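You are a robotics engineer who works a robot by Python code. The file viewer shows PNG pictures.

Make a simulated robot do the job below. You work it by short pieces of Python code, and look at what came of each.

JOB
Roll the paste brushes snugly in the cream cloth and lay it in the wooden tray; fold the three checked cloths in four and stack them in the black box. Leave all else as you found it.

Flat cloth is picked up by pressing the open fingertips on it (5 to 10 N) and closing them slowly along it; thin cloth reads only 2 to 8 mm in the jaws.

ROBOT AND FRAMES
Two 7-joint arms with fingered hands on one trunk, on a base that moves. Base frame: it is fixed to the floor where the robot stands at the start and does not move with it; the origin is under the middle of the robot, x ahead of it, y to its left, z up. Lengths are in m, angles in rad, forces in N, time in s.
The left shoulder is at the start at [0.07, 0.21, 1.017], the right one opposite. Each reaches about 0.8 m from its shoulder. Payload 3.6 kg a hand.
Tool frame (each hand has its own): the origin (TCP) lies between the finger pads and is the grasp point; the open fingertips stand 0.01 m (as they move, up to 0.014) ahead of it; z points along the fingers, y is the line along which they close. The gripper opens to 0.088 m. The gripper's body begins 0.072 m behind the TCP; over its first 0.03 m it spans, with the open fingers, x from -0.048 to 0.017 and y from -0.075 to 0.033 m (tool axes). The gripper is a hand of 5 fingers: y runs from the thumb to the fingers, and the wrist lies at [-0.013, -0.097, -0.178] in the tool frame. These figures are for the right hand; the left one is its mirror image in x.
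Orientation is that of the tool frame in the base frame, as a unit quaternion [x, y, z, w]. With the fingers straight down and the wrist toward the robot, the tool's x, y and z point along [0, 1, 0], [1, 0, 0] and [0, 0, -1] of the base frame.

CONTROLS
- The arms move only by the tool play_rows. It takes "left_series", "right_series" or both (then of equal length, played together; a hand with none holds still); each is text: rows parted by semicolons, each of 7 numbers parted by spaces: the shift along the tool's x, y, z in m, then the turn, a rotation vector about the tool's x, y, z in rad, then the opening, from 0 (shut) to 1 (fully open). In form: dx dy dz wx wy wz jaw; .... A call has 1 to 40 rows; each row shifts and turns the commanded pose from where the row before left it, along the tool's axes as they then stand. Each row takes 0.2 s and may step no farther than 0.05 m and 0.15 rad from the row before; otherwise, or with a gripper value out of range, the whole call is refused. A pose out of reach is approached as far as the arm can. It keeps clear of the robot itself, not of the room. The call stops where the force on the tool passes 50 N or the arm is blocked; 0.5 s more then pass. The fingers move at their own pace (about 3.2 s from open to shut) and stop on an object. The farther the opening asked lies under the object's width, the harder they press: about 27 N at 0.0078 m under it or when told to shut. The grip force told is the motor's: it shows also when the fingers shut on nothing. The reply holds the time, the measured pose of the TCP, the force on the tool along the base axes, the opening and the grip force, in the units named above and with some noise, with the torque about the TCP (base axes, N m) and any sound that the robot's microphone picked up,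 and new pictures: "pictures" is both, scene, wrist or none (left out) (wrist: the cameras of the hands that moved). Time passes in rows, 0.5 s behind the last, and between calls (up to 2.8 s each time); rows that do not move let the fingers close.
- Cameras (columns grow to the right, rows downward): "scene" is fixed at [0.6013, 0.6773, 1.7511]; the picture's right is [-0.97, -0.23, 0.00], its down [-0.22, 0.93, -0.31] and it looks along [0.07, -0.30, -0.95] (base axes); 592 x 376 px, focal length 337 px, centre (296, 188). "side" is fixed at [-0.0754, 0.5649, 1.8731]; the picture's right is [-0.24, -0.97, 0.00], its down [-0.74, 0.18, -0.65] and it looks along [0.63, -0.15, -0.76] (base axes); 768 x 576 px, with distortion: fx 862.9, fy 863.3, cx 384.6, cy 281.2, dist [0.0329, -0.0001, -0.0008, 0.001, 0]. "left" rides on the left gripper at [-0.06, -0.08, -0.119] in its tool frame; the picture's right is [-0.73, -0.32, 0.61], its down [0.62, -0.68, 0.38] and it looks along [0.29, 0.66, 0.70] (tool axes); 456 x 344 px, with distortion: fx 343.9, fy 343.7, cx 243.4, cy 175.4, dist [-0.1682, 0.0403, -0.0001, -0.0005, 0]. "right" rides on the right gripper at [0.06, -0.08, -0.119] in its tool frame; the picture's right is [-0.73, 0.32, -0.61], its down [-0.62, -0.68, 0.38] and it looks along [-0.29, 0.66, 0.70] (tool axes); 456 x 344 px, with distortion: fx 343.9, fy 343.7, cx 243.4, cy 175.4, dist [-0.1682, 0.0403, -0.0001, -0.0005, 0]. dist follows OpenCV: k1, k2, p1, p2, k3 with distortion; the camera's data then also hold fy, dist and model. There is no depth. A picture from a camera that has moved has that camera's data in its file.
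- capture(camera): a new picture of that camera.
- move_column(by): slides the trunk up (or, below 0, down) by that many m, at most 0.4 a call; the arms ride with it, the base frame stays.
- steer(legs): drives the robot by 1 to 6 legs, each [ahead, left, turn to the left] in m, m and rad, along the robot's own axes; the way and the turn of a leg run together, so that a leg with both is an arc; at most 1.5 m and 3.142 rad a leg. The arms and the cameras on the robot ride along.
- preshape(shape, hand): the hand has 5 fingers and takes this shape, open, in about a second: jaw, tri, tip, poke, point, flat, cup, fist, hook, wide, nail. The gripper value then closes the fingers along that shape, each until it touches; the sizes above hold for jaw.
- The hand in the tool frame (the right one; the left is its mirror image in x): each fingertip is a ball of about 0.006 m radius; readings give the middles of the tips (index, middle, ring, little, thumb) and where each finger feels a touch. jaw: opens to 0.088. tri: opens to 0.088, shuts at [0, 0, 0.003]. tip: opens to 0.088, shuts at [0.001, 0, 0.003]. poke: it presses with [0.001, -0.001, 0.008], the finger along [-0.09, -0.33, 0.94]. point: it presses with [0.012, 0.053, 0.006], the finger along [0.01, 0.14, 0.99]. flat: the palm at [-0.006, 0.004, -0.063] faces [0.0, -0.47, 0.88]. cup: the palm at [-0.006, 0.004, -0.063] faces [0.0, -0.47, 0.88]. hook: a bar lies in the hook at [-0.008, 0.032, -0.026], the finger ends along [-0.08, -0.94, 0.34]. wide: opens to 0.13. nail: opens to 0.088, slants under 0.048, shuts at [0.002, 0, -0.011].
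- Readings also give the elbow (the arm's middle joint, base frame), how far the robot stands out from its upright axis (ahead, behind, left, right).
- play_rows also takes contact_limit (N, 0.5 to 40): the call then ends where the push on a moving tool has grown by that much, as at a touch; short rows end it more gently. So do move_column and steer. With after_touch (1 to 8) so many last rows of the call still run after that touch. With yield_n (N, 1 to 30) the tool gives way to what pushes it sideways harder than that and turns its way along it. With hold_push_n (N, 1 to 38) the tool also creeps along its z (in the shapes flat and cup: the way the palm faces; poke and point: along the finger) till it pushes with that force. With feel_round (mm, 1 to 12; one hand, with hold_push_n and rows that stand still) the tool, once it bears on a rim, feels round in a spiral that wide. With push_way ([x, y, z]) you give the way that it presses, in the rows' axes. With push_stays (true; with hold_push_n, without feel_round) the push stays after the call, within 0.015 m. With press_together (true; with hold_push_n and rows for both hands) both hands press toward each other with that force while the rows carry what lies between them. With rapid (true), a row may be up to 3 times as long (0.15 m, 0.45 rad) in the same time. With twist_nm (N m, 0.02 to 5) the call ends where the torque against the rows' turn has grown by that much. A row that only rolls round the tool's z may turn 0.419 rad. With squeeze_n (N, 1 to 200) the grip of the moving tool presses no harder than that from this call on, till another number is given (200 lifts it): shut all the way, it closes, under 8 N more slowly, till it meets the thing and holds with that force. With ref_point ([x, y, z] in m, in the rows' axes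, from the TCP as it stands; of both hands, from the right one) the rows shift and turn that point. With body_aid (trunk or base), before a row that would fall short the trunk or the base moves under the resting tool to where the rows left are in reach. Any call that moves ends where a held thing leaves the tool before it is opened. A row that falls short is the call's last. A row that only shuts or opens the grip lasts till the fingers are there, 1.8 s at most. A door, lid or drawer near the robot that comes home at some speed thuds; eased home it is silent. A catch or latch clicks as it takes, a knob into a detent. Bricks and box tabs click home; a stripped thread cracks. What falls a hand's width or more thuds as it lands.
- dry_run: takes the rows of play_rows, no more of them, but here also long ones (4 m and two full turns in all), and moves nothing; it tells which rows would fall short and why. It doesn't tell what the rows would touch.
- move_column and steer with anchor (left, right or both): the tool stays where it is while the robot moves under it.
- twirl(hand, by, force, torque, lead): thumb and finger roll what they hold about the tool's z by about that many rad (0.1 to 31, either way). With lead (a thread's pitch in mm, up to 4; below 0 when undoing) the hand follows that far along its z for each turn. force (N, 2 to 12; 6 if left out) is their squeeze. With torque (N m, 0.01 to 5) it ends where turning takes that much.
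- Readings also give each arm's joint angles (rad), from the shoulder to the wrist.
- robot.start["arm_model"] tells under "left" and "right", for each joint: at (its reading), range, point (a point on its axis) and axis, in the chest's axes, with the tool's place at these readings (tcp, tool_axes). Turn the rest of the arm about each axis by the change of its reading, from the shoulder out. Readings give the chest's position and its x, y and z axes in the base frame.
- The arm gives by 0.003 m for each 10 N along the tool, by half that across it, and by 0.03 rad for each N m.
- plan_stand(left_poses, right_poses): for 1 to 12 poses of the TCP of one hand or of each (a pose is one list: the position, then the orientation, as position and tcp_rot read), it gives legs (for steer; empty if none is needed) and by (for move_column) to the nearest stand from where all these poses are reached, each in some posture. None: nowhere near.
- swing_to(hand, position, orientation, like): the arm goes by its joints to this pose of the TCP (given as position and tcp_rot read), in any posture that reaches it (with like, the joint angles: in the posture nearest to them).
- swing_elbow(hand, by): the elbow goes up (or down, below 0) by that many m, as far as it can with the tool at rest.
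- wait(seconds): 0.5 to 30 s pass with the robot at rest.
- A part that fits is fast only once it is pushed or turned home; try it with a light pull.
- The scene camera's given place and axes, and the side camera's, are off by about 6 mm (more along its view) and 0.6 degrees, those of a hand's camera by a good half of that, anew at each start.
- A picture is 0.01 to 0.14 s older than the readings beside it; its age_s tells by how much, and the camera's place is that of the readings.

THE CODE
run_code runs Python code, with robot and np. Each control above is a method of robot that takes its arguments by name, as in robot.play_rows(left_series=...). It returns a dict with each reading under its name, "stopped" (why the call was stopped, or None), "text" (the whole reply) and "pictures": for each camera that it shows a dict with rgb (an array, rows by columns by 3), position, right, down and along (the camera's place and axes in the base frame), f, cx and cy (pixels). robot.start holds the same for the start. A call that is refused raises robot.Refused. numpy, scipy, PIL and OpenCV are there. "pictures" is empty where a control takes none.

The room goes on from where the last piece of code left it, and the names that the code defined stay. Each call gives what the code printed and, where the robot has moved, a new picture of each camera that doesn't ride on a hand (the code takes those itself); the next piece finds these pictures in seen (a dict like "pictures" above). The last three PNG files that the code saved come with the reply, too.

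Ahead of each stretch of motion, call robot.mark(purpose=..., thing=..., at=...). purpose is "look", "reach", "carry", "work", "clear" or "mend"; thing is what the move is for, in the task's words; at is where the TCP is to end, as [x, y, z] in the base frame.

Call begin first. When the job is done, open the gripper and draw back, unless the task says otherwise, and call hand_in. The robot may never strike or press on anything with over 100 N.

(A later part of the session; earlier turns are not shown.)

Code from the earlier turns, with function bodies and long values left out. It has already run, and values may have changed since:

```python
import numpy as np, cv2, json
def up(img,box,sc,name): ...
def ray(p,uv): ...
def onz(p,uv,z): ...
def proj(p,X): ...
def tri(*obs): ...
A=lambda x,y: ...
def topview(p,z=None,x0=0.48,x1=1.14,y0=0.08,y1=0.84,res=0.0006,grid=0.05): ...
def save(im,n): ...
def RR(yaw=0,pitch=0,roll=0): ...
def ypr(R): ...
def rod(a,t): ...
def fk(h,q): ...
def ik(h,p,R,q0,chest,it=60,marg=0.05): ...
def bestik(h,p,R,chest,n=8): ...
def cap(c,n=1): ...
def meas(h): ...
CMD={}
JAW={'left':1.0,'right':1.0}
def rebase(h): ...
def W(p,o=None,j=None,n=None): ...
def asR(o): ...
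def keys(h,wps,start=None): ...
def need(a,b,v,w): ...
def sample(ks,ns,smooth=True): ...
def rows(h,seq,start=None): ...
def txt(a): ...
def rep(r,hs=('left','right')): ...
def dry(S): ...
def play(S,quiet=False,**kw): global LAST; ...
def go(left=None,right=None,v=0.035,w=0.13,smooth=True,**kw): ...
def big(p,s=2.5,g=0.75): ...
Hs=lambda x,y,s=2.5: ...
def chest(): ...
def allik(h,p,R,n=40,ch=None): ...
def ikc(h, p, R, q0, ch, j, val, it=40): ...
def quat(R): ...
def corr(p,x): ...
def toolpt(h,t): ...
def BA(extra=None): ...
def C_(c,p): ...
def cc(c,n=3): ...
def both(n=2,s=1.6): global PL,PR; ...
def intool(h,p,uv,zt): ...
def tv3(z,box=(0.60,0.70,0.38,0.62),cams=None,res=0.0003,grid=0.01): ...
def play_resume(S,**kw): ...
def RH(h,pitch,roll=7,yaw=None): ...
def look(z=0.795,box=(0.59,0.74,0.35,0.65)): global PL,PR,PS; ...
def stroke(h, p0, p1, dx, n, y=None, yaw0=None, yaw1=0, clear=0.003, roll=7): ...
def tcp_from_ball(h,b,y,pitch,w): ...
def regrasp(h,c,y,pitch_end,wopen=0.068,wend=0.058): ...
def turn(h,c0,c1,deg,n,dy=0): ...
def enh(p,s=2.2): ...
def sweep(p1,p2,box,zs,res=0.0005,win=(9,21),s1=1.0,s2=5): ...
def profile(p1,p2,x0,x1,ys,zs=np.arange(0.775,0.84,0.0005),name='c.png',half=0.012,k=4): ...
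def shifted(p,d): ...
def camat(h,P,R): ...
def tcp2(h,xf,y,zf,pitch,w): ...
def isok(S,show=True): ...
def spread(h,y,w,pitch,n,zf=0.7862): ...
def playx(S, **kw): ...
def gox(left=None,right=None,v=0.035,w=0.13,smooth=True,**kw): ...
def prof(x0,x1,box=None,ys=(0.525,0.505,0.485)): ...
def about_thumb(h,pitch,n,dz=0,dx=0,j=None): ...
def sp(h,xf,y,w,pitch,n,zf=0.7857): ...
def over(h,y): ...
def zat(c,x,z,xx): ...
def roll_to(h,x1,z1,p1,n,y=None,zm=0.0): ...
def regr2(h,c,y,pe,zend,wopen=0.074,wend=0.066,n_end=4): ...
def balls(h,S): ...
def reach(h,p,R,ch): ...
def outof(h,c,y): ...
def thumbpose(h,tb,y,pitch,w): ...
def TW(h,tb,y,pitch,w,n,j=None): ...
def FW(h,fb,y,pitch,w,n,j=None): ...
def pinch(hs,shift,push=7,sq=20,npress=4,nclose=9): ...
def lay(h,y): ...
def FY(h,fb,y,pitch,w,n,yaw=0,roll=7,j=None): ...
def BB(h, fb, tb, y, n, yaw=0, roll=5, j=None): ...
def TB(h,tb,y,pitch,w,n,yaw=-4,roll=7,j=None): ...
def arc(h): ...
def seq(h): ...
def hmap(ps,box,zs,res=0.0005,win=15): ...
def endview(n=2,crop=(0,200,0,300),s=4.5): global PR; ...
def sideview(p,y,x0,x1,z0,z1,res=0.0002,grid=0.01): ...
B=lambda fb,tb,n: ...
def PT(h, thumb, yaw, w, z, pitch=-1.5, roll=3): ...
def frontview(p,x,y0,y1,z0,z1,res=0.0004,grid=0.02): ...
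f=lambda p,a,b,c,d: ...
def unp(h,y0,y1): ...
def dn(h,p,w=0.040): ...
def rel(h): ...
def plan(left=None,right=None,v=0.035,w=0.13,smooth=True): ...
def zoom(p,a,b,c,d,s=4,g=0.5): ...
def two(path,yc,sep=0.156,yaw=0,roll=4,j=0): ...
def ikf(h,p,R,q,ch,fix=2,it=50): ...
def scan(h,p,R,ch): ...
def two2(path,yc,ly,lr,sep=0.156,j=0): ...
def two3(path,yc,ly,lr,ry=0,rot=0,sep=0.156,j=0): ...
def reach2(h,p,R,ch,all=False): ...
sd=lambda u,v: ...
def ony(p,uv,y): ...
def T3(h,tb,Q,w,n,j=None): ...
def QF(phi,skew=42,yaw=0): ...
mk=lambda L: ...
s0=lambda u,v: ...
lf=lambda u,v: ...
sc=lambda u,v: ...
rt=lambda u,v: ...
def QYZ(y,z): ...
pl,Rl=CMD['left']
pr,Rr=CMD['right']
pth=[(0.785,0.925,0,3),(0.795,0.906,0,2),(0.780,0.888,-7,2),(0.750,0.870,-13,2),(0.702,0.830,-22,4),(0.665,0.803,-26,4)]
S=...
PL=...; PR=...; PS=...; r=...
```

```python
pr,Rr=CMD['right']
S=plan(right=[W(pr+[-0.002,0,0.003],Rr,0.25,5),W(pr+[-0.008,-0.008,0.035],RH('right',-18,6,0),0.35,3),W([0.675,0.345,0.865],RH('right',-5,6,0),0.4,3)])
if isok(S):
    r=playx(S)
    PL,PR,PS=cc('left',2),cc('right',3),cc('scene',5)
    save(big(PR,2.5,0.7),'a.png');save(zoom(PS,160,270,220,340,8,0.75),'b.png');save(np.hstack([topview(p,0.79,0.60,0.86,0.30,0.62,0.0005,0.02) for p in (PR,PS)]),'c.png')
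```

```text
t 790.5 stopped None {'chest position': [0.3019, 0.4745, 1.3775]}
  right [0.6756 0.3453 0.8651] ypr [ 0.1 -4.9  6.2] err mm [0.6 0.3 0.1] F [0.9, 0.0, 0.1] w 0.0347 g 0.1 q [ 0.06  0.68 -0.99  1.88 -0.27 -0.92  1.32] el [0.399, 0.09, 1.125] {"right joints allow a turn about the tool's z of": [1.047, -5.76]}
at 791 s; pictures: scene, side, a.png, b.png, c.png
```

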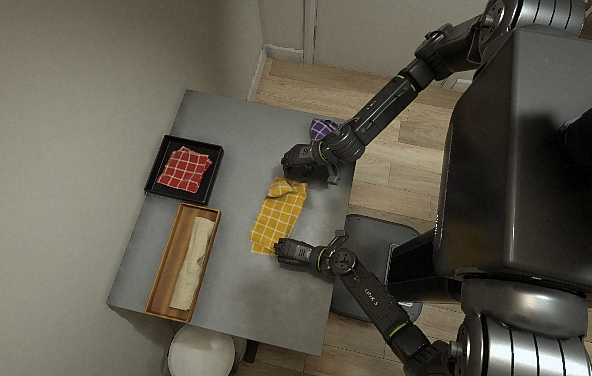

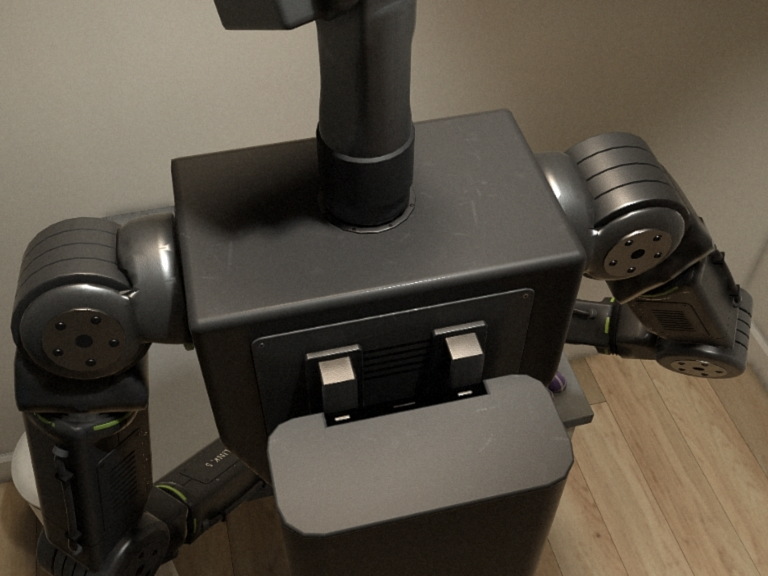

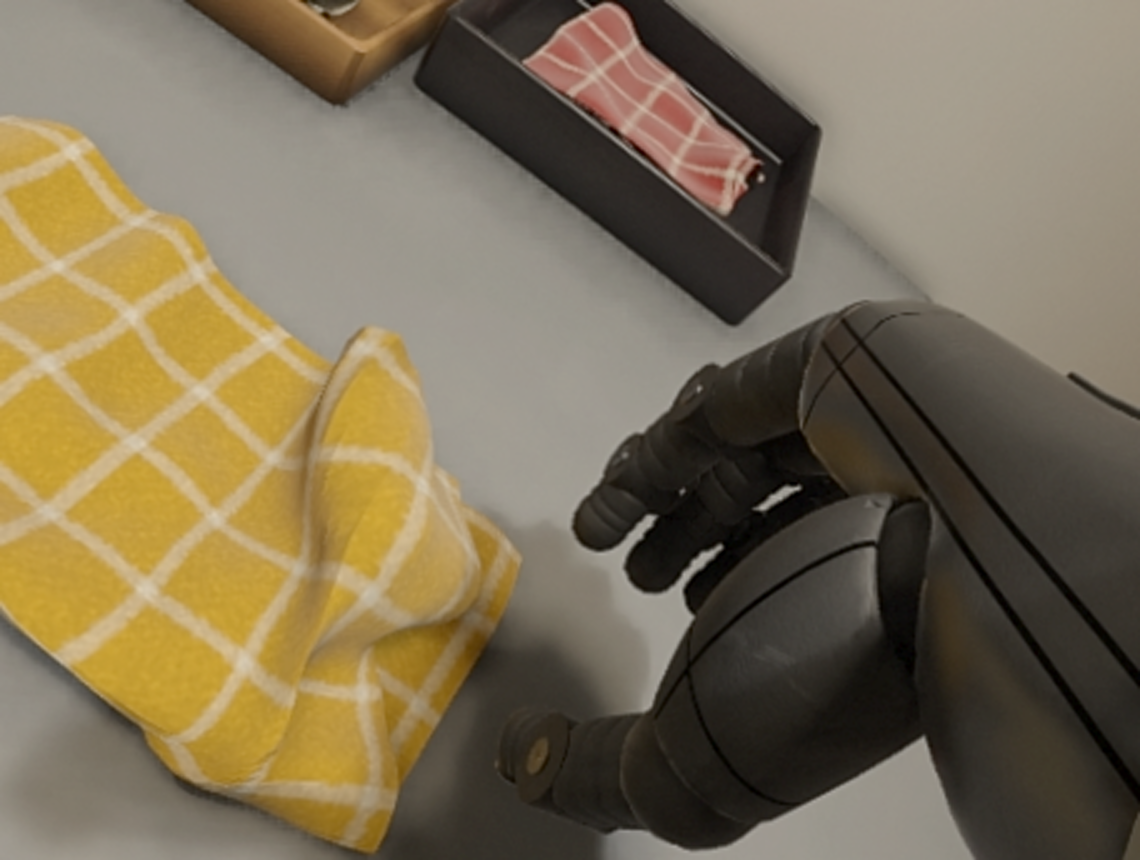

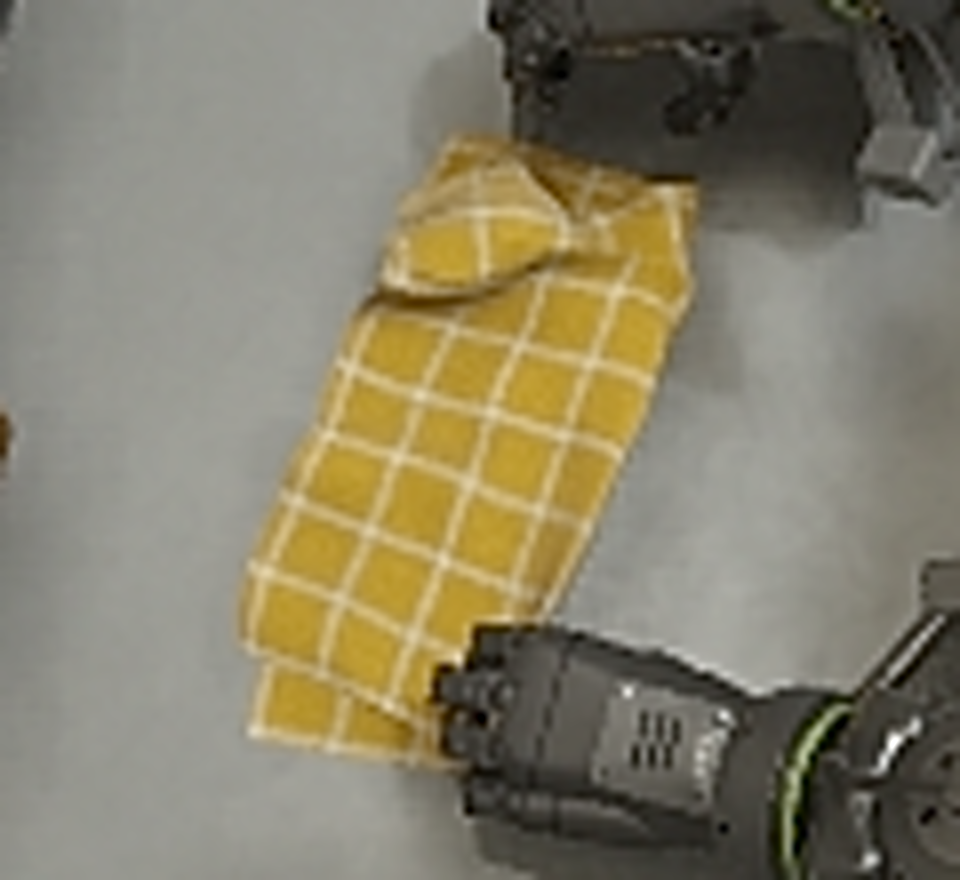

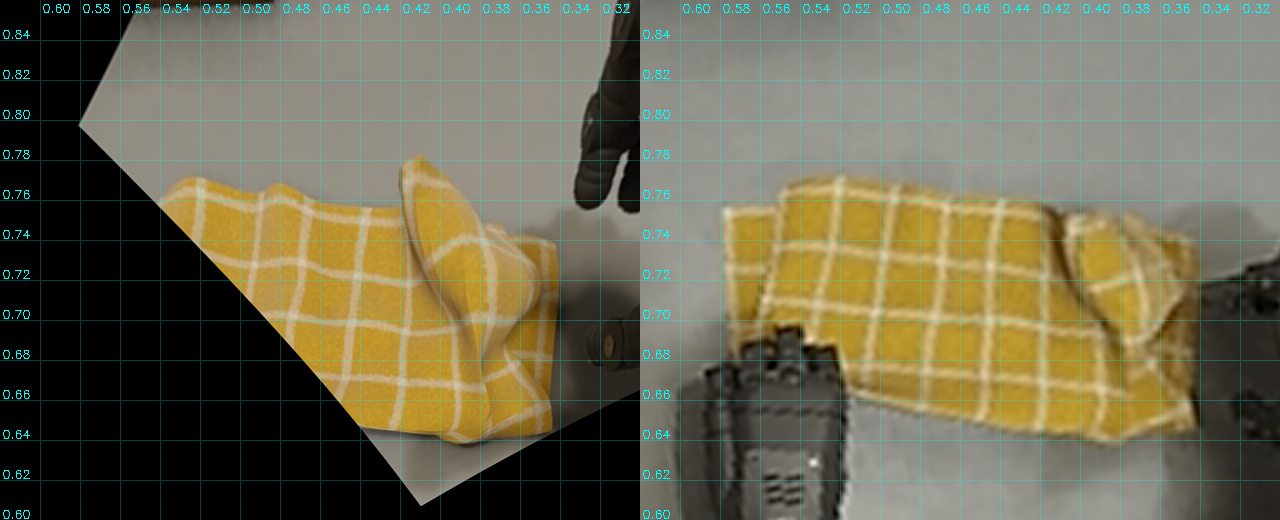

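```python
robot.mark(purpose='mend',thing='yellow checked cloth: re-take the crease with the right hand',at=[0.653,0.37,0.79])
Qr=RH('right',-5,5,-4)
S=plan(right=[W([0.655,0.366,0.825],Qr,0.375,3),W([0.653,0.370,0.796],Qr,0.375,4)])
if isok(S):
    r=playx(S)
    PR=cc('right',1);save(big(PR,2,0.7),'a.png')
    r=pinch(['right'],{'right':0},push=6,sq=14,npress=3,nclose=7)
    PR=cc('right',1);save(big(PR,2,0.7),'b.png')
```

```text
t 792.4 stopped None {'chest position': [0.3019, 0.4748, 1.3772]}
  right [0.6533 0.3702 0.7962] ypr [-3.7 -5.   5.2] err mm [0.3 0.2 0.2] F [1.3, -0.8, 0.9] w 0.034 g 0.1 q [-0.01  0.5  -1.    1.62 -0.51 -0.86  1.47] el [0.382, 0.14, 1.096] {"right joints allow a turn about the tool's z of": [1.222, -5.76]}
t 796.6 stopped None {'chest position': [0.3015, 0.4748, 1.3772]}
  right [0.655  0.3708 0.7897] ypr [-3.7 -5.2  5. ] err mm [0. 0. 0.] F [1.6, -0.9, 5.4] w 0.0065 g 14.2 q [-0.    0.48 -1.    1.58 -0.53 -0.84  1.48] el [0.383, 0.145, 1.094] {'right_mean force': [1.24, -0.54, 3.43], "right joints allow a turn about the tool's z of": [1.222, -5.76]}
at 797 s; pictures: scene, side, a.png, b.png
```

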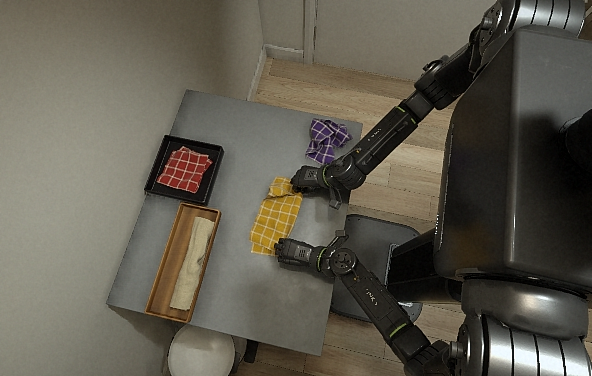

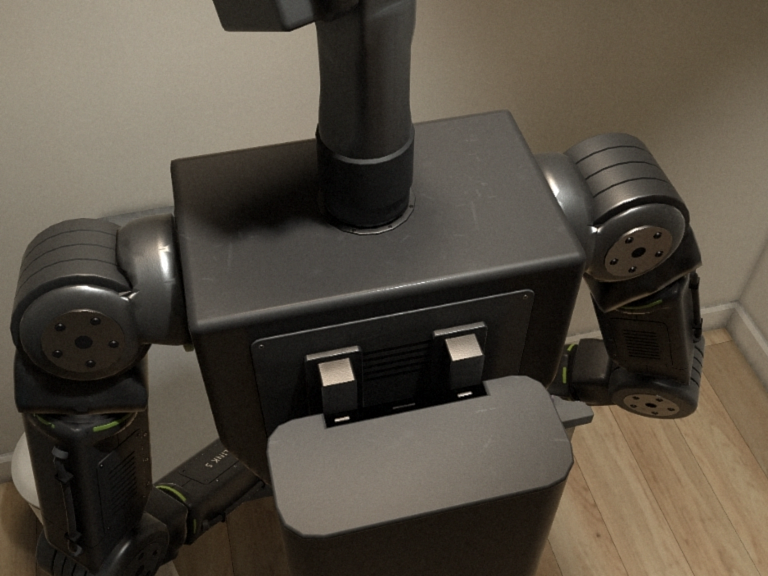

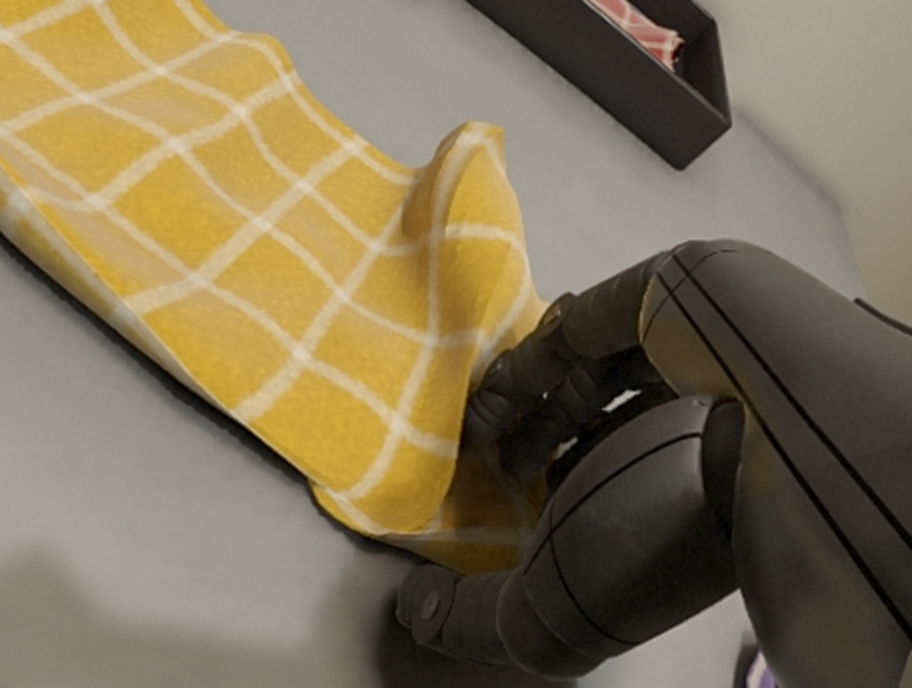

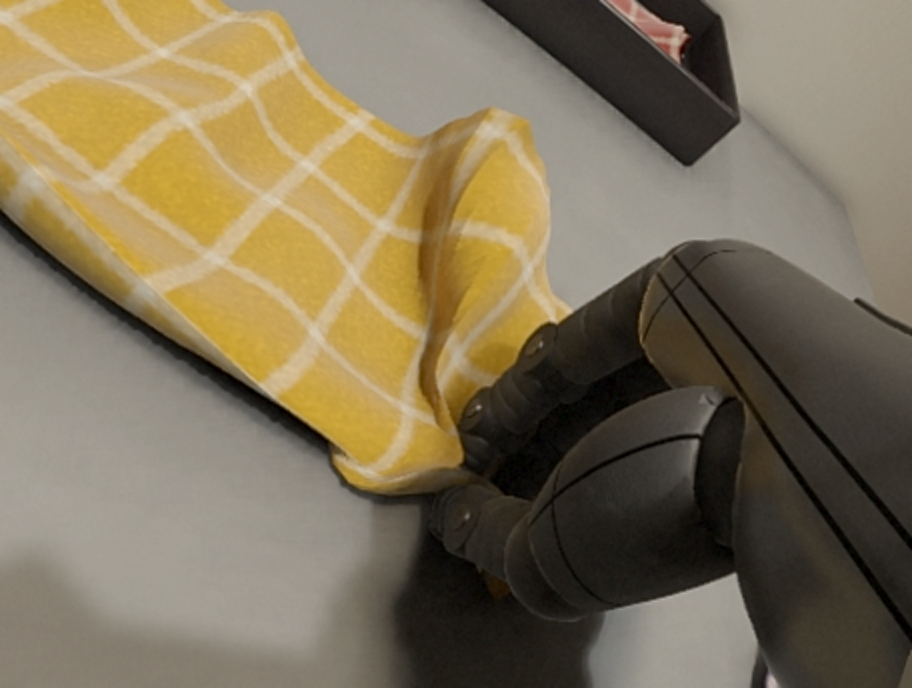

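```python
robot.mark(purpose='work',thing='yellow checked cloth: first fold',at=[0.74,0.45,0.93])
S=plan(left=[W([0.668,0.541,0.815],RH('left',-22,6,0),0,2),W([0.70,0.541,0.87],RH('left',-10,6,0),0,4),W([0.745,0.535,0.93],RH('left',0,6,0),0,4)],
       right=[W([0.657,0.369,0.807],RH('right',-5,5,-3),0,2),W([0.695,0.365,0.87],RH('right',-3,5,-1),0,4),W([0.745,0.356,0.933],RH('right',0,5,0),0,4)])
if isok(S):
    r=play(S)
    if abs(r['left_ft_force'][1])<1.5 and not r['stopped']:
        rebase('right');pl,Rl=CMD['left'];pr,Rr=CMD['right']
        r=play(plan(left=[W(pl+[0,0.004,0],Rl,0,3)],right=[W(pr+[0,-0.004,0],Rr,0,3)],smooth=False),contact_limit=3)
    PL,PR,PS=cc('left',1),cc('right',1),cc('scene',3)
    save(np.hstack([big(PL,1.7),big(PR,1.7)]),'b.png');save(zoom(PS,130,270,200,340,7,0.75),'c.png')
```

```text
t 799.3 stopped None {'chest position': [0.3031, 0.4747, 1.3766]}
  left [0.7447 0.5346 0.9304] ypr [-0.3  0.1 -6. ] err mm [-0.3 -0.4  0.4] F [-0.2, -0.1, -0.4] w 0.0046 g 14.3 q [ 0.13  0.33 -0.72  1.87 -0.06 -1.22  0.85] el [0.432, 0.765, 1.085] {"left joints allow a turn about the tool's z of": [4.014, -0.524]}
  right [0.7443 0.356  0.9313] ypr [ 0.1 -0.1  4.9] err mm [-0.7  0.  -1.7] F [1.4, 0.0, -0.3] w 0.0057 g 14.2 q [ 0.29  0.63 -0.93  1.92  0.09 -1.15  1.08] el [0.46, 0.102, 1.131] {"right joints allow a turn about the tool's z of": [0.349, -4.014]}
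t 800.7 stopped None {'chest position': [0.3032, 0.4746, 1.3766]}
  left [0.7447 0.5386 0.9295] ypr [-0.3  0.1 -6. ] err mm [-0.3 -0.4 -0.5] F [-0.3, -0.4, 0.0] w 0.0046 g 14.1 q [ 0.12  0.34 -0.71  1.87 -0.05 -1.21  0.85] el [0.431, 0.768, 1.086] {"left joints allow a turn about the tool's z of": [4.014, -0.524]}
  right [0.7454 0.352  0.9308] ypr [ 0.1 -0.1  4.9] err mm [ 1.1  0.  -0.5] F [1.0, 0.3, -0.6] w 0.0057 g 13.7 q [ 0.29  0.64 -0.93  1.92  0.1  -1.14  1.08] el [0.46, 0.1, 1.132] {"right joints allow a turn about the tool's z of": [0.349, -4.014]}
at 802 s; pictures: scene, side, b.png, c.png
```

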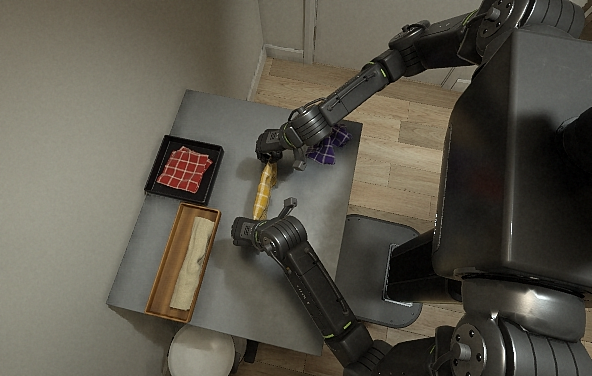

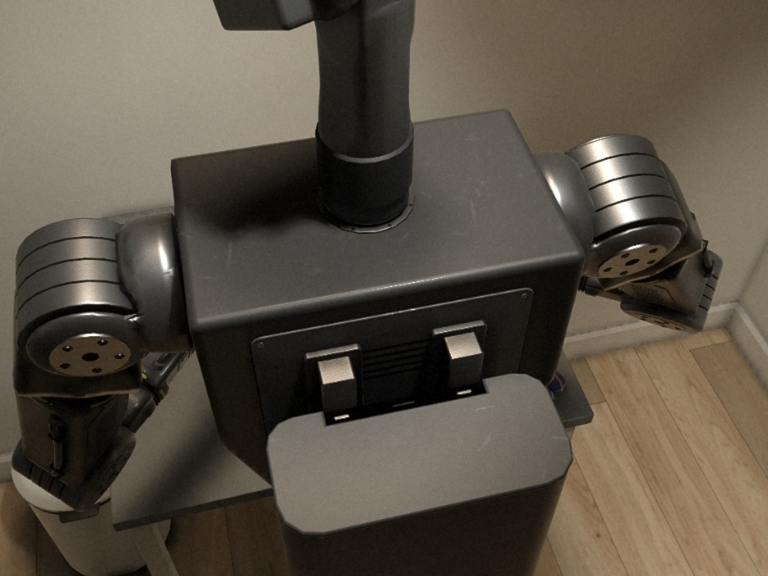

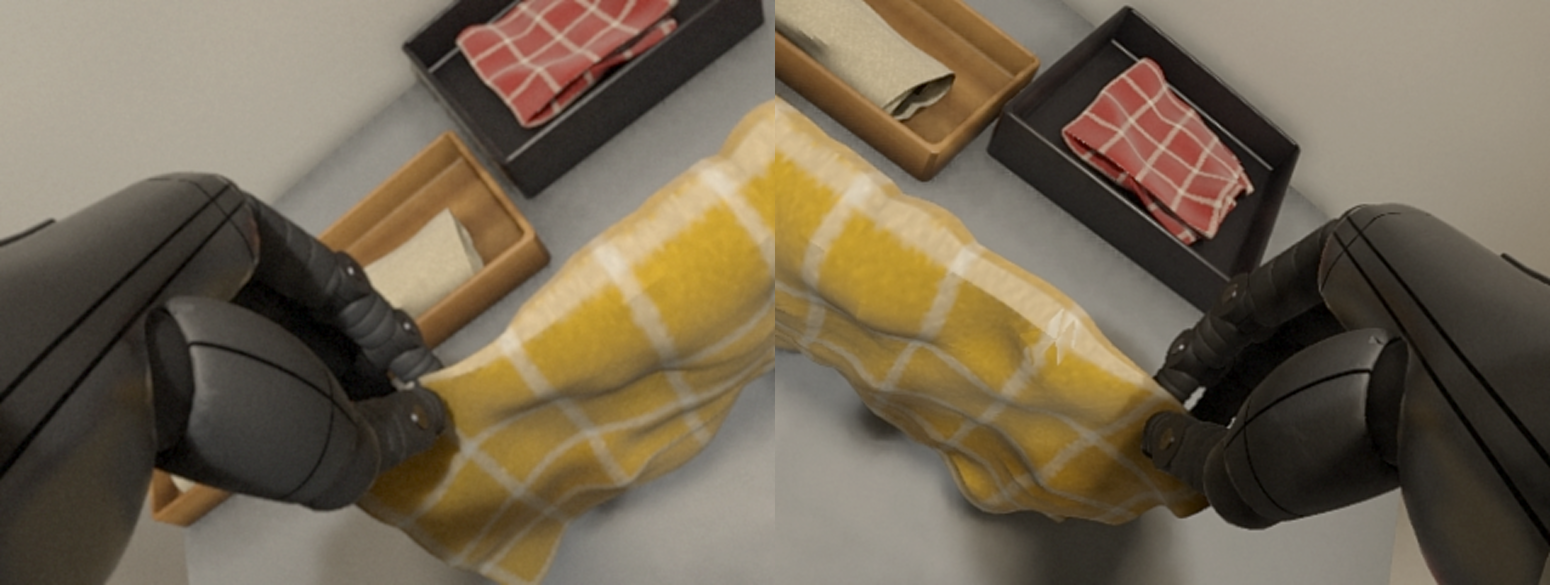

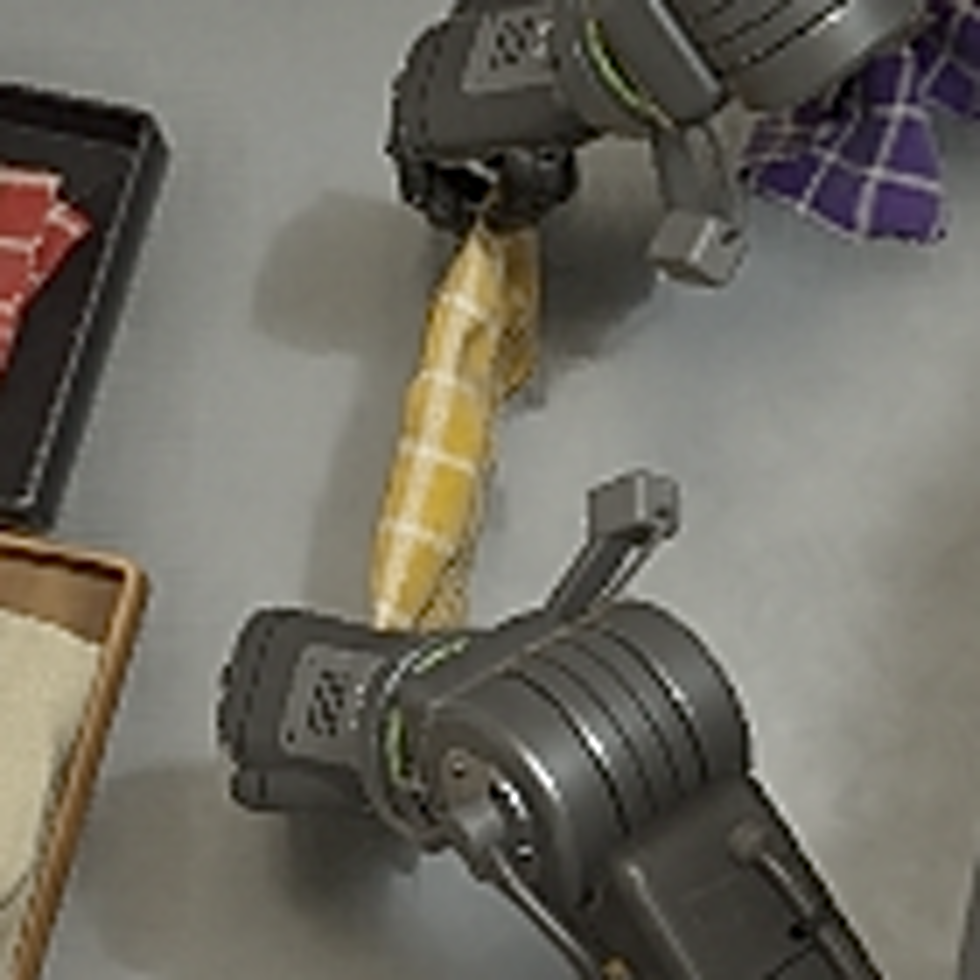

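```python
robot.mark(purpose='carry',thing='yellow checked cloth: doubled, to the table edge',at=[0.875,0.195,0.92])
S=plan(**two3([(0.83,0.93,0,6)],[0.32],-7,9,-3,-2,sep=0.19))
if isok(S):
    r=play(S,quiet=True)
    r=robot.move_column(by=-0.075,anchor='both');LAST=r;rebase('left');rebase('right');rep(r)
    path=[(0.872,0.925,0,5),(0.880,0.906,0,2),(0.864,0.888,-7,2),(0.834,0.870,-13,2),(0.784,0.828,-24,4),(0.747,0.801,-31,4)]
    for ly,lr in [(-8,10),(-11,12),(-13,14),(-15,16)]:
        S=plan(**two3(path,0.191,ly,lr,-4,-4,sep=0.19))
        if isok(S,False):
            print(ly,lr);robot.mark(purpose='work',thing='yellow checked cloth: lay the first fold down',at=[0.747,0.191,0.80]);r=play(S);break
    PL,PR,PS=cc('left',2),cc('right',2),cc('scene',4)
    save(np.hstack([big(PL,1.7),big(PR,1.7)]),'a.png');save(topview(PS,0.788,0.66,0.96,0.02,0.36,0.0004,0.02),'b.png')
```

```text
t 806.1 stopped None {'chest position': [0.3041, 0.4735, 1.3032]}
  left [0.8322 0.4142 0.9304] ypr [-7.1  0.1 -8.9] err mm [0. 0. 0.] F [-0.1, -0.3, -0.5] w 0.0046 g 14.1 q [ 0.5   0.02 -0.77  1.54  0.06 -1.29  0.75] el [0.536, 0.67, 1.043] {}
  right [0.8268 0.225  0.9293] ypr [-3.3  0.1  4. ] err mm [0. 0. 0.] F [1.1, -0.2, 0.1] w 0.0057 g 13.9 q [ 0.5   0.89 -0.82  1.83  0.52 -1.06  0.9 ] el [0.487, 0.039, 1.129] {}
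-8 10
t 811.3 stopped None {'chest position': [0.3028, 0.4729, 1.3018]}
  left [0.7537 0.2859 0.8002] ypr [ -8.1 -30.9  -9.7] err mm [ 0.1  0.1 -0.8] F [3.3, -0.1, -1.5] w 0.0046 g 13.6 q [ 0.64 -0.21 -1.84  0.9  -0.62 -1.05  2.12] el [0.54, 0.594, 1.061] {"left joints allow a turn about the tool's z of": [2.618, 0.0]}
  right [0.7409 0.0962 0.8009] ypr [ -3.9 -31.    4.2] err mm [ 0.5 -0.  -0.1] F [1.2, -2.1, 1.7] w 0.0057 g 13.9 q [-0.34  0.53 -0.01  1.49 -0.24  0.04  0.84] el [0.308, 0.109, 1.043] {"right joints allow a turn about the tool's z of": [1.047, -4.538]}
at 811 s; pictures: scene, side, a.png, b.png
```

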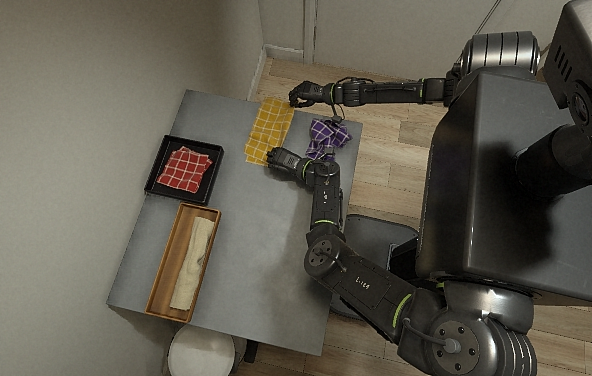

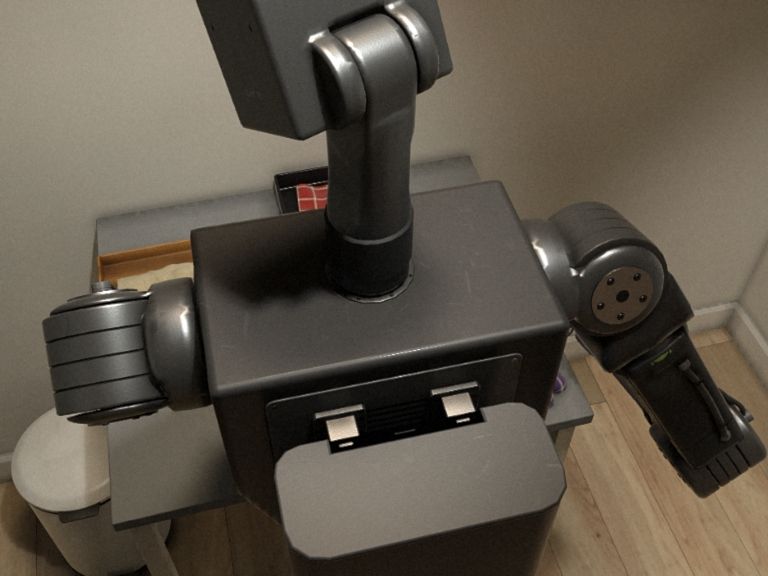

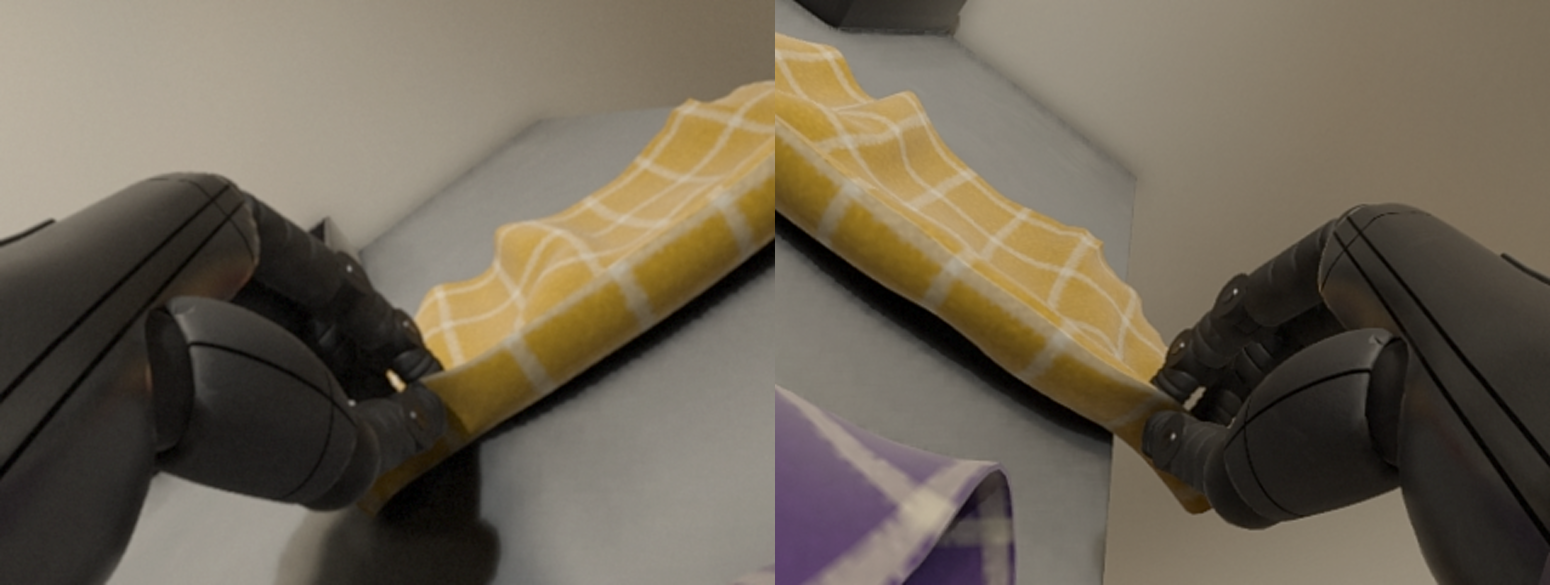

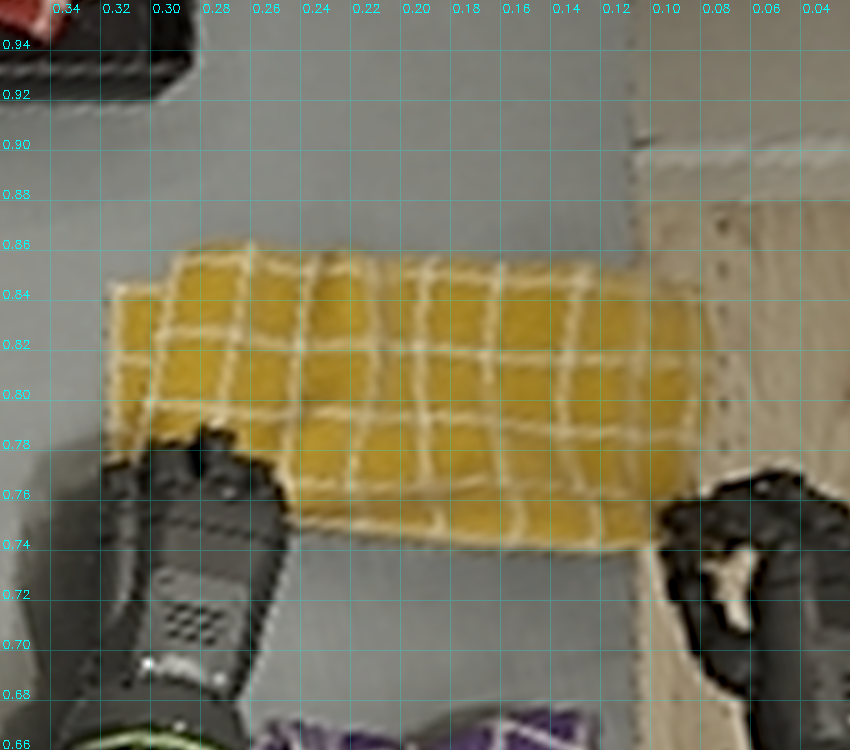

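```python
robot.mark(purpose='work',thing='yellow checked cloth: smooth the top layer',at=[0.825,0.285,0.795])
pl,Rl=CMD['left']
for pit,yw,rl in [(-6,-10,8),(-8,-14,12),(-10,-18,15),(-12,-22,18)]:
    Qs=RH('left',pit,rl,yw)
    A=[W(pl+[-0.006,0.001,0.003],Rl,0.2,4),W(pl+[-0.016,0.004,0.014],Rl,0.25,2),W(pl+[0.0,0.0,0.05],RH('left',-24,rl,yw),0.3,2),W([0.815,0.266,0.835],Qs,0.3,4),W([0.824,0.264,0.801],Qs,0.3,3)]
    if isok(plan(left=A+[W([0.824,0.264,0.792],Qs,0.3,1),W([0.824,0.286,0.792],Qs,0.3,3)]),False):
        print(pit,yw,rl);r=playx(plan(left=A))
        p,Q=CMD['left']
        r=playx({'left':[(p,Q,0.3)]*4+[(p+[0,0.022*t,0],Q,0.3) for t in np.linspace(0,1,6)[1:]]},hold_push_n=3.5)
        break
PL,PR,PS=cc('left',2),cc('right',2),cc('scene',4)
save(np.hstack([big(PL,1.7),big(PR,1.7)]),'a.png');save(topview(PS,0.788,0.66,0.96,0.02,0.36,0.0004,0.02),'b.png')
```

```text
at 811 s; pictures: scene, side, a.png, b.png
```

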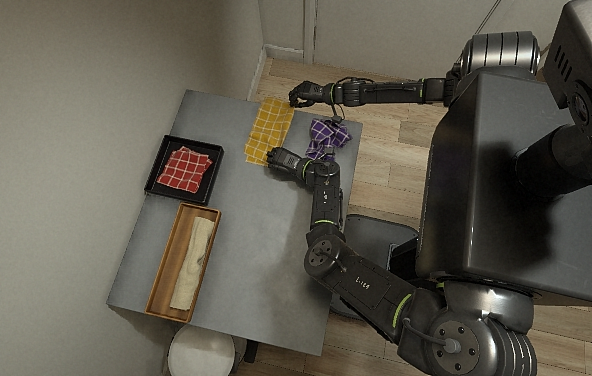

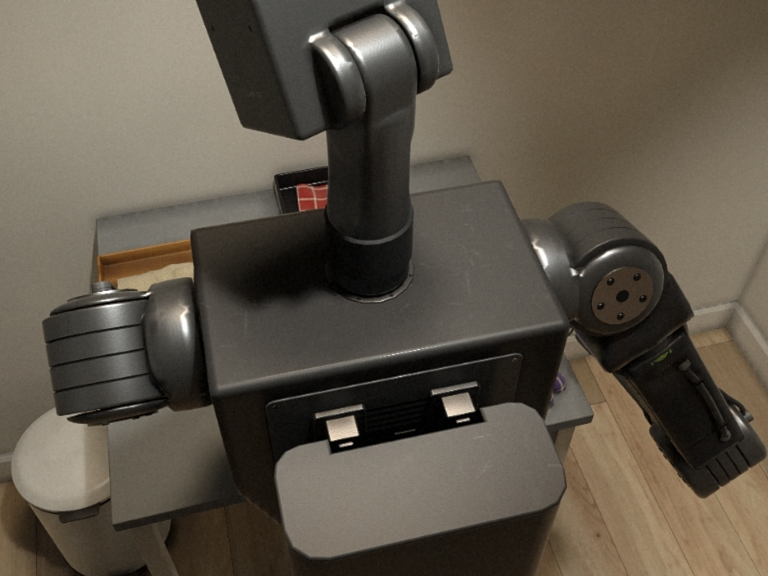

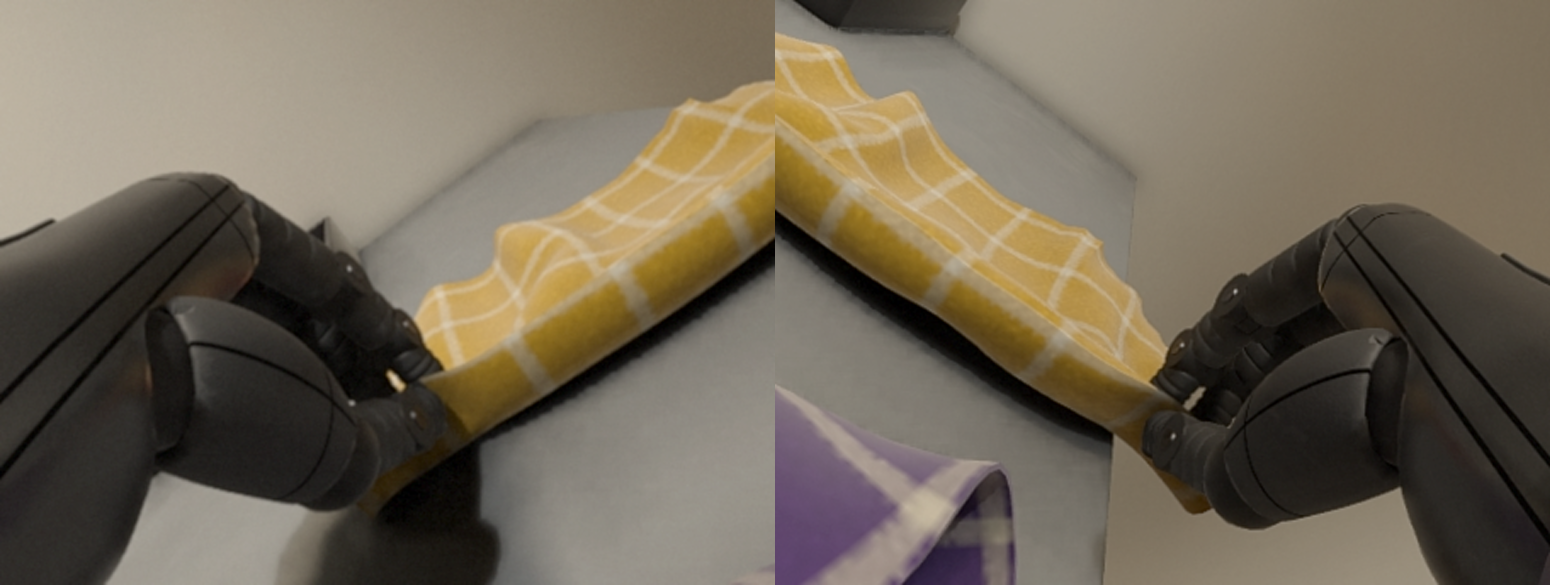

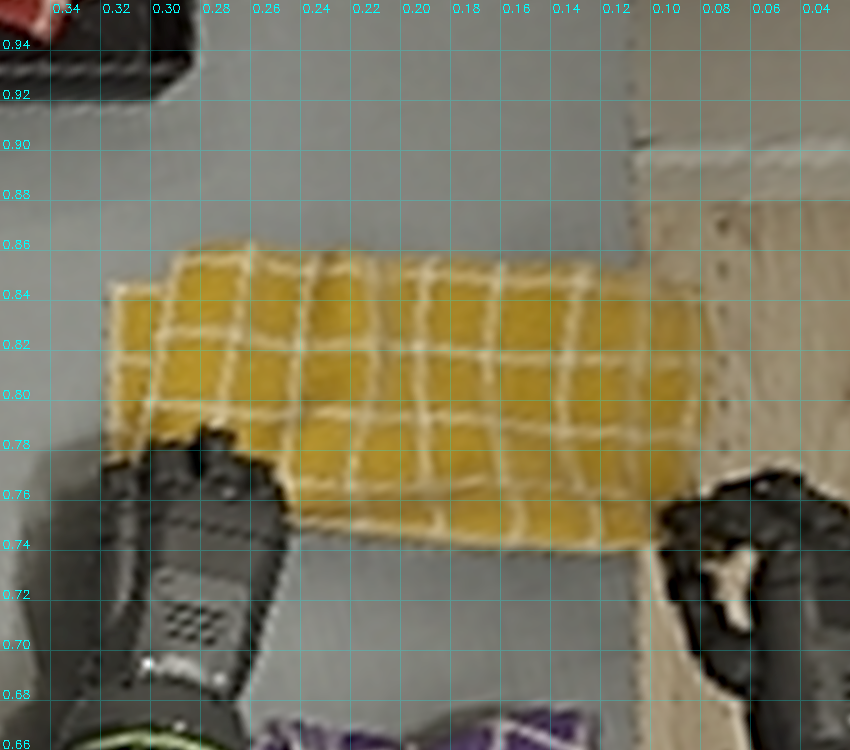

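```python
rep(LAST);print(CMD['left'][0],CMD['right'][0],JAW)
pl,Rl=CMD['left']
for pit,yw,rl in [(-20,-12,10),(-25,-15,12),(-30,-18,14),(-30,-25,14),(-35,-28,16)]:
    Qs=RH('left',pit,rl,yw)
    A=[W(pl+[-0.006,0.001,0.003],Rl,0.2,4),W(pl+[-0.016,0.004,0.014],Rl,0.25,2),W(pl+[0.0,0.0,0.05],RH('left',-28,rl,yw),0.2,2),W([0.82,0.270,0.835],Qs,0.05,4),W([0.832,0.268,0.801],Qs,0.05,3)]
    print(pit,yw,rl,isok(plan(left=A+[W([0.832,0.268,0.792],Qs,0.05,1),W([0.832,0.29,0.792],Qs,0.05,3)])))
```

```text
t 811.3 stopped None {'chest position': [0.3028, 0.4729, 1.3018]}
  left [0.7537 0.2859 0.8002] ypr [ -8.1 -30.9  -9.7] err mm [ 0.1  0.1 -0.8] F [3.3, -0.1, -1.5] w 0.0046 g 13.6 q [ 0.64 -0.21 -1.84  0.9  -0.62 -1.05  2.12] el [0.54, 0.594, 1.061] {"left joints allow a turn about the tool's z of": [2.618, 0.0]}
  right [0.7409 0.0962 0.8009] ypr [ -3.9 -31.    4.2] err mm [ 0.5 -0.  -0.1] F [1.2, -2.1, 1.7] w 0.0057 g 13.9 q [-0.34  0.53 -0.01  1.49 -0.24  0.04  0.84] el [0.308, 0.109, 1.043] {"right joints allow a turn about the tool's z of": [1.047, -4.538]}
[0.7536 0.2858 0.801 ] [0.7404 0.0962 0.801 ] {'left': np.float64(0.0), 'right': np.float64(0.0)}
DRY: left hand would fall short: row 13, 14, 15, 16 (row 13: the arm would meet the robot's body; short by 0.008 m and 0.0 rad; the last pose is in reach with the trunk moved by -0.1 m; with body_aid the robot looks for a place from which the rows are in reach)
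-20 -12 10 False
DRY: left hand would fall short: row 14, 15, 16 (row 14: the arm would meet the robot's body; short by 0.012 m and 0.0 rad; the last pose is in reach with the trunk moved by -0.1 m; with body_aid the robot looks for a place from which the rows are in reach)
-25 -15 12 False
DRY: left hand would fall short: row 14, 15, 16 (row 14: the arm would meet the robot's body; short by 0.007 m and 0.0 rad; the last pose is in reach with the trunk moved by -0.1 m; with body_aid the robot looks for a place from which the rows are in reach)
-30 -18 14 False
DRY: left hand would fall short: row 16, 17 (row 16: the arm would meet the robot's body; short by 0.012 m and 0.0 rad; another posture of the arm reaches the last pose; with body_aid the robot looks for a place from which the rows are in reach)
-30 -25 14 False
DRY: left hand would fall short: row 16, 17 (row 16: the arm is stretched; short by 0.012 m and 0.0 rad; the last pose is in reach with the trunk moved by -0.1 m; with body_aid the robot looks for a place from which the rows are in reach)
-35 -28 16 False
at 811 s; pictures: scene, side
```

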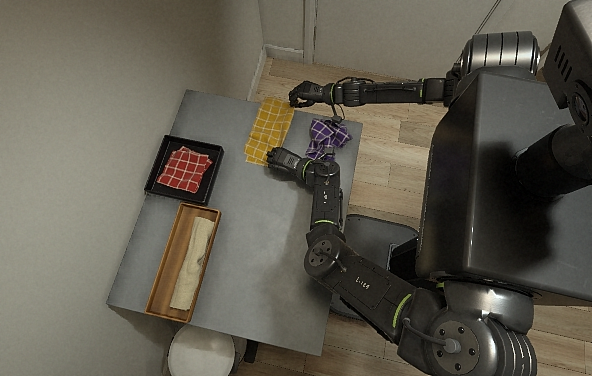

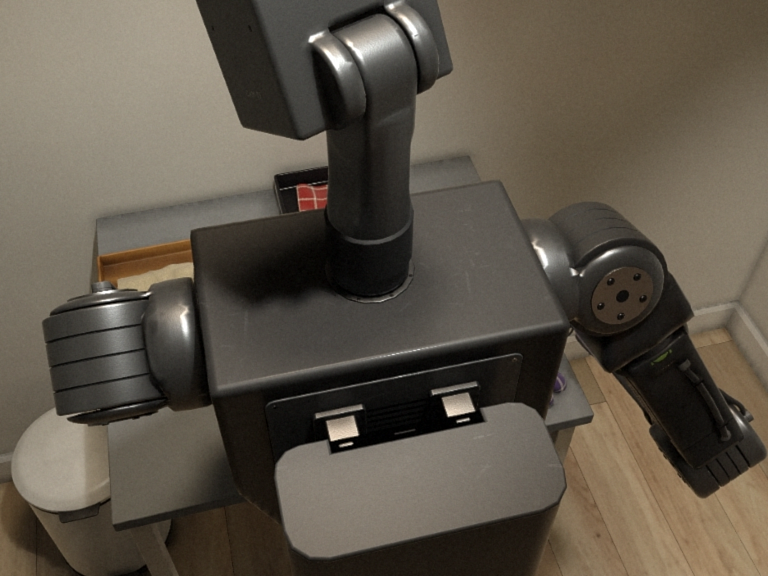

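```python
robot.mark(purpose='reach',thing='yellow checked cloth: overhanging end',at=[0.755,0.035,0.812])
pl,Rl=CMD['left'];pr,Rr=CMD['right']
QS=RH('left',-18,12,-18)
S=plan(left=[W(pl+[-0.006,0.001,0.003],Rl,0.2,4),W(pl+[-0.022,0.005,0.012],Rl,0.25,2),W(pl+[-0.015,0.012,0.07],RH('left',-27,11,-11),0.25,3),W([0.785,0.305,0.94],RH('left',-22,12,-15),0.15,4),W([0.815,0.305,0.995],QS,0.1,5)],
       right=[W(pr+[-0.006,0.0,0.003],Rr,0.2,4),W(pr+[-0.022,0.001,0.012],Rr,0.25,2),W(pr+[-0.020,-0.012,0.07],RH('right',-30,3,4),0.35,3),W([0.745,0.05,0.93],RH('right',-35,1,26),0.45,4),W([0.755,0.035,0.957],RH('right',-42,0,48),0.5,5)])
if isok(S):
    r=playx(S)
    r=robot.move_column(by=-0.145);LAST=r;rebase('left');rebase('right');rep(r)
    PL,PR,PS,PD=cc('left',2),cc('right',3),cc('scene',4),cc('side',3)
    save(zoom(PD,235,320,470,570,10,0.7),'a.png');save(zoom(PR,150,300,90,250,6,0.6),'b.png');save(np.hstack([topview(p,0.788,0.70,0.90,0.04,0.34,0.0004,0.02) for p in (PL,PS)]),'c.png')
```

```text
t 815.6 stopped None {'chest position': [0.3036, 0.4725, 1.302]}
  left [0.8145 0.305  0.9944] ypr [-18.3 -18.1 -12. ] err mm [-0.5  0.  -0.6] F [1.5, -0.1, -1.1] w 0.0071 g 0.1 q [ 0.89  0.09 -1.36  1.59  0.09 -1.08  1.28] el [0.615, 0.682, 1.113] {"left joints allow a turn about the tool's z of": [2.443, -0.524]}
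  right [0.7555 0.0352 0.9566] ypr [ 47.8 -42.2   0.4] err mm [ 0.5  0.2 -0.4] F [0.0, -0.7, 1.2] w 0.0433 g 0.0 q [ 0.02  1.12 -0.33  1.12 -0.3   1.11  1.16] el [0.398, -0.008, 1.161] {"right joints allow a turn about the tool's z of": [4.189, -0.349]}
t 818.0 stopped None {'chest position': [0.3032, 0.4728, 1.1573]}
  left [0.8148 0.3047 0.8497] ypr [-18.3 -18.1 -12. ] err mm [0. 0. 0.] F [1.5, 0.1, -0.8] w 0.0069 g 0.0 q [ 0.9   0.09 -1.37  1.58  0.09 -1.08  1.28] el [0.616, 0.682, 0.97] {}
  right [0.7553 0.0352 0.8122] ypr [ 47.8 -42.2   0.4] err mm [0. 0. 0.] F [0.6, -0.5, 1.6] w 0.0433 g 0.1 q [ 0.02  1.12 -0.33  1.12 -0.3   1.11  1.16] el [0.398, -0.008, 1.016] {}
at 818 s; pictures: scene, side, a.png, b.png, c.png
```

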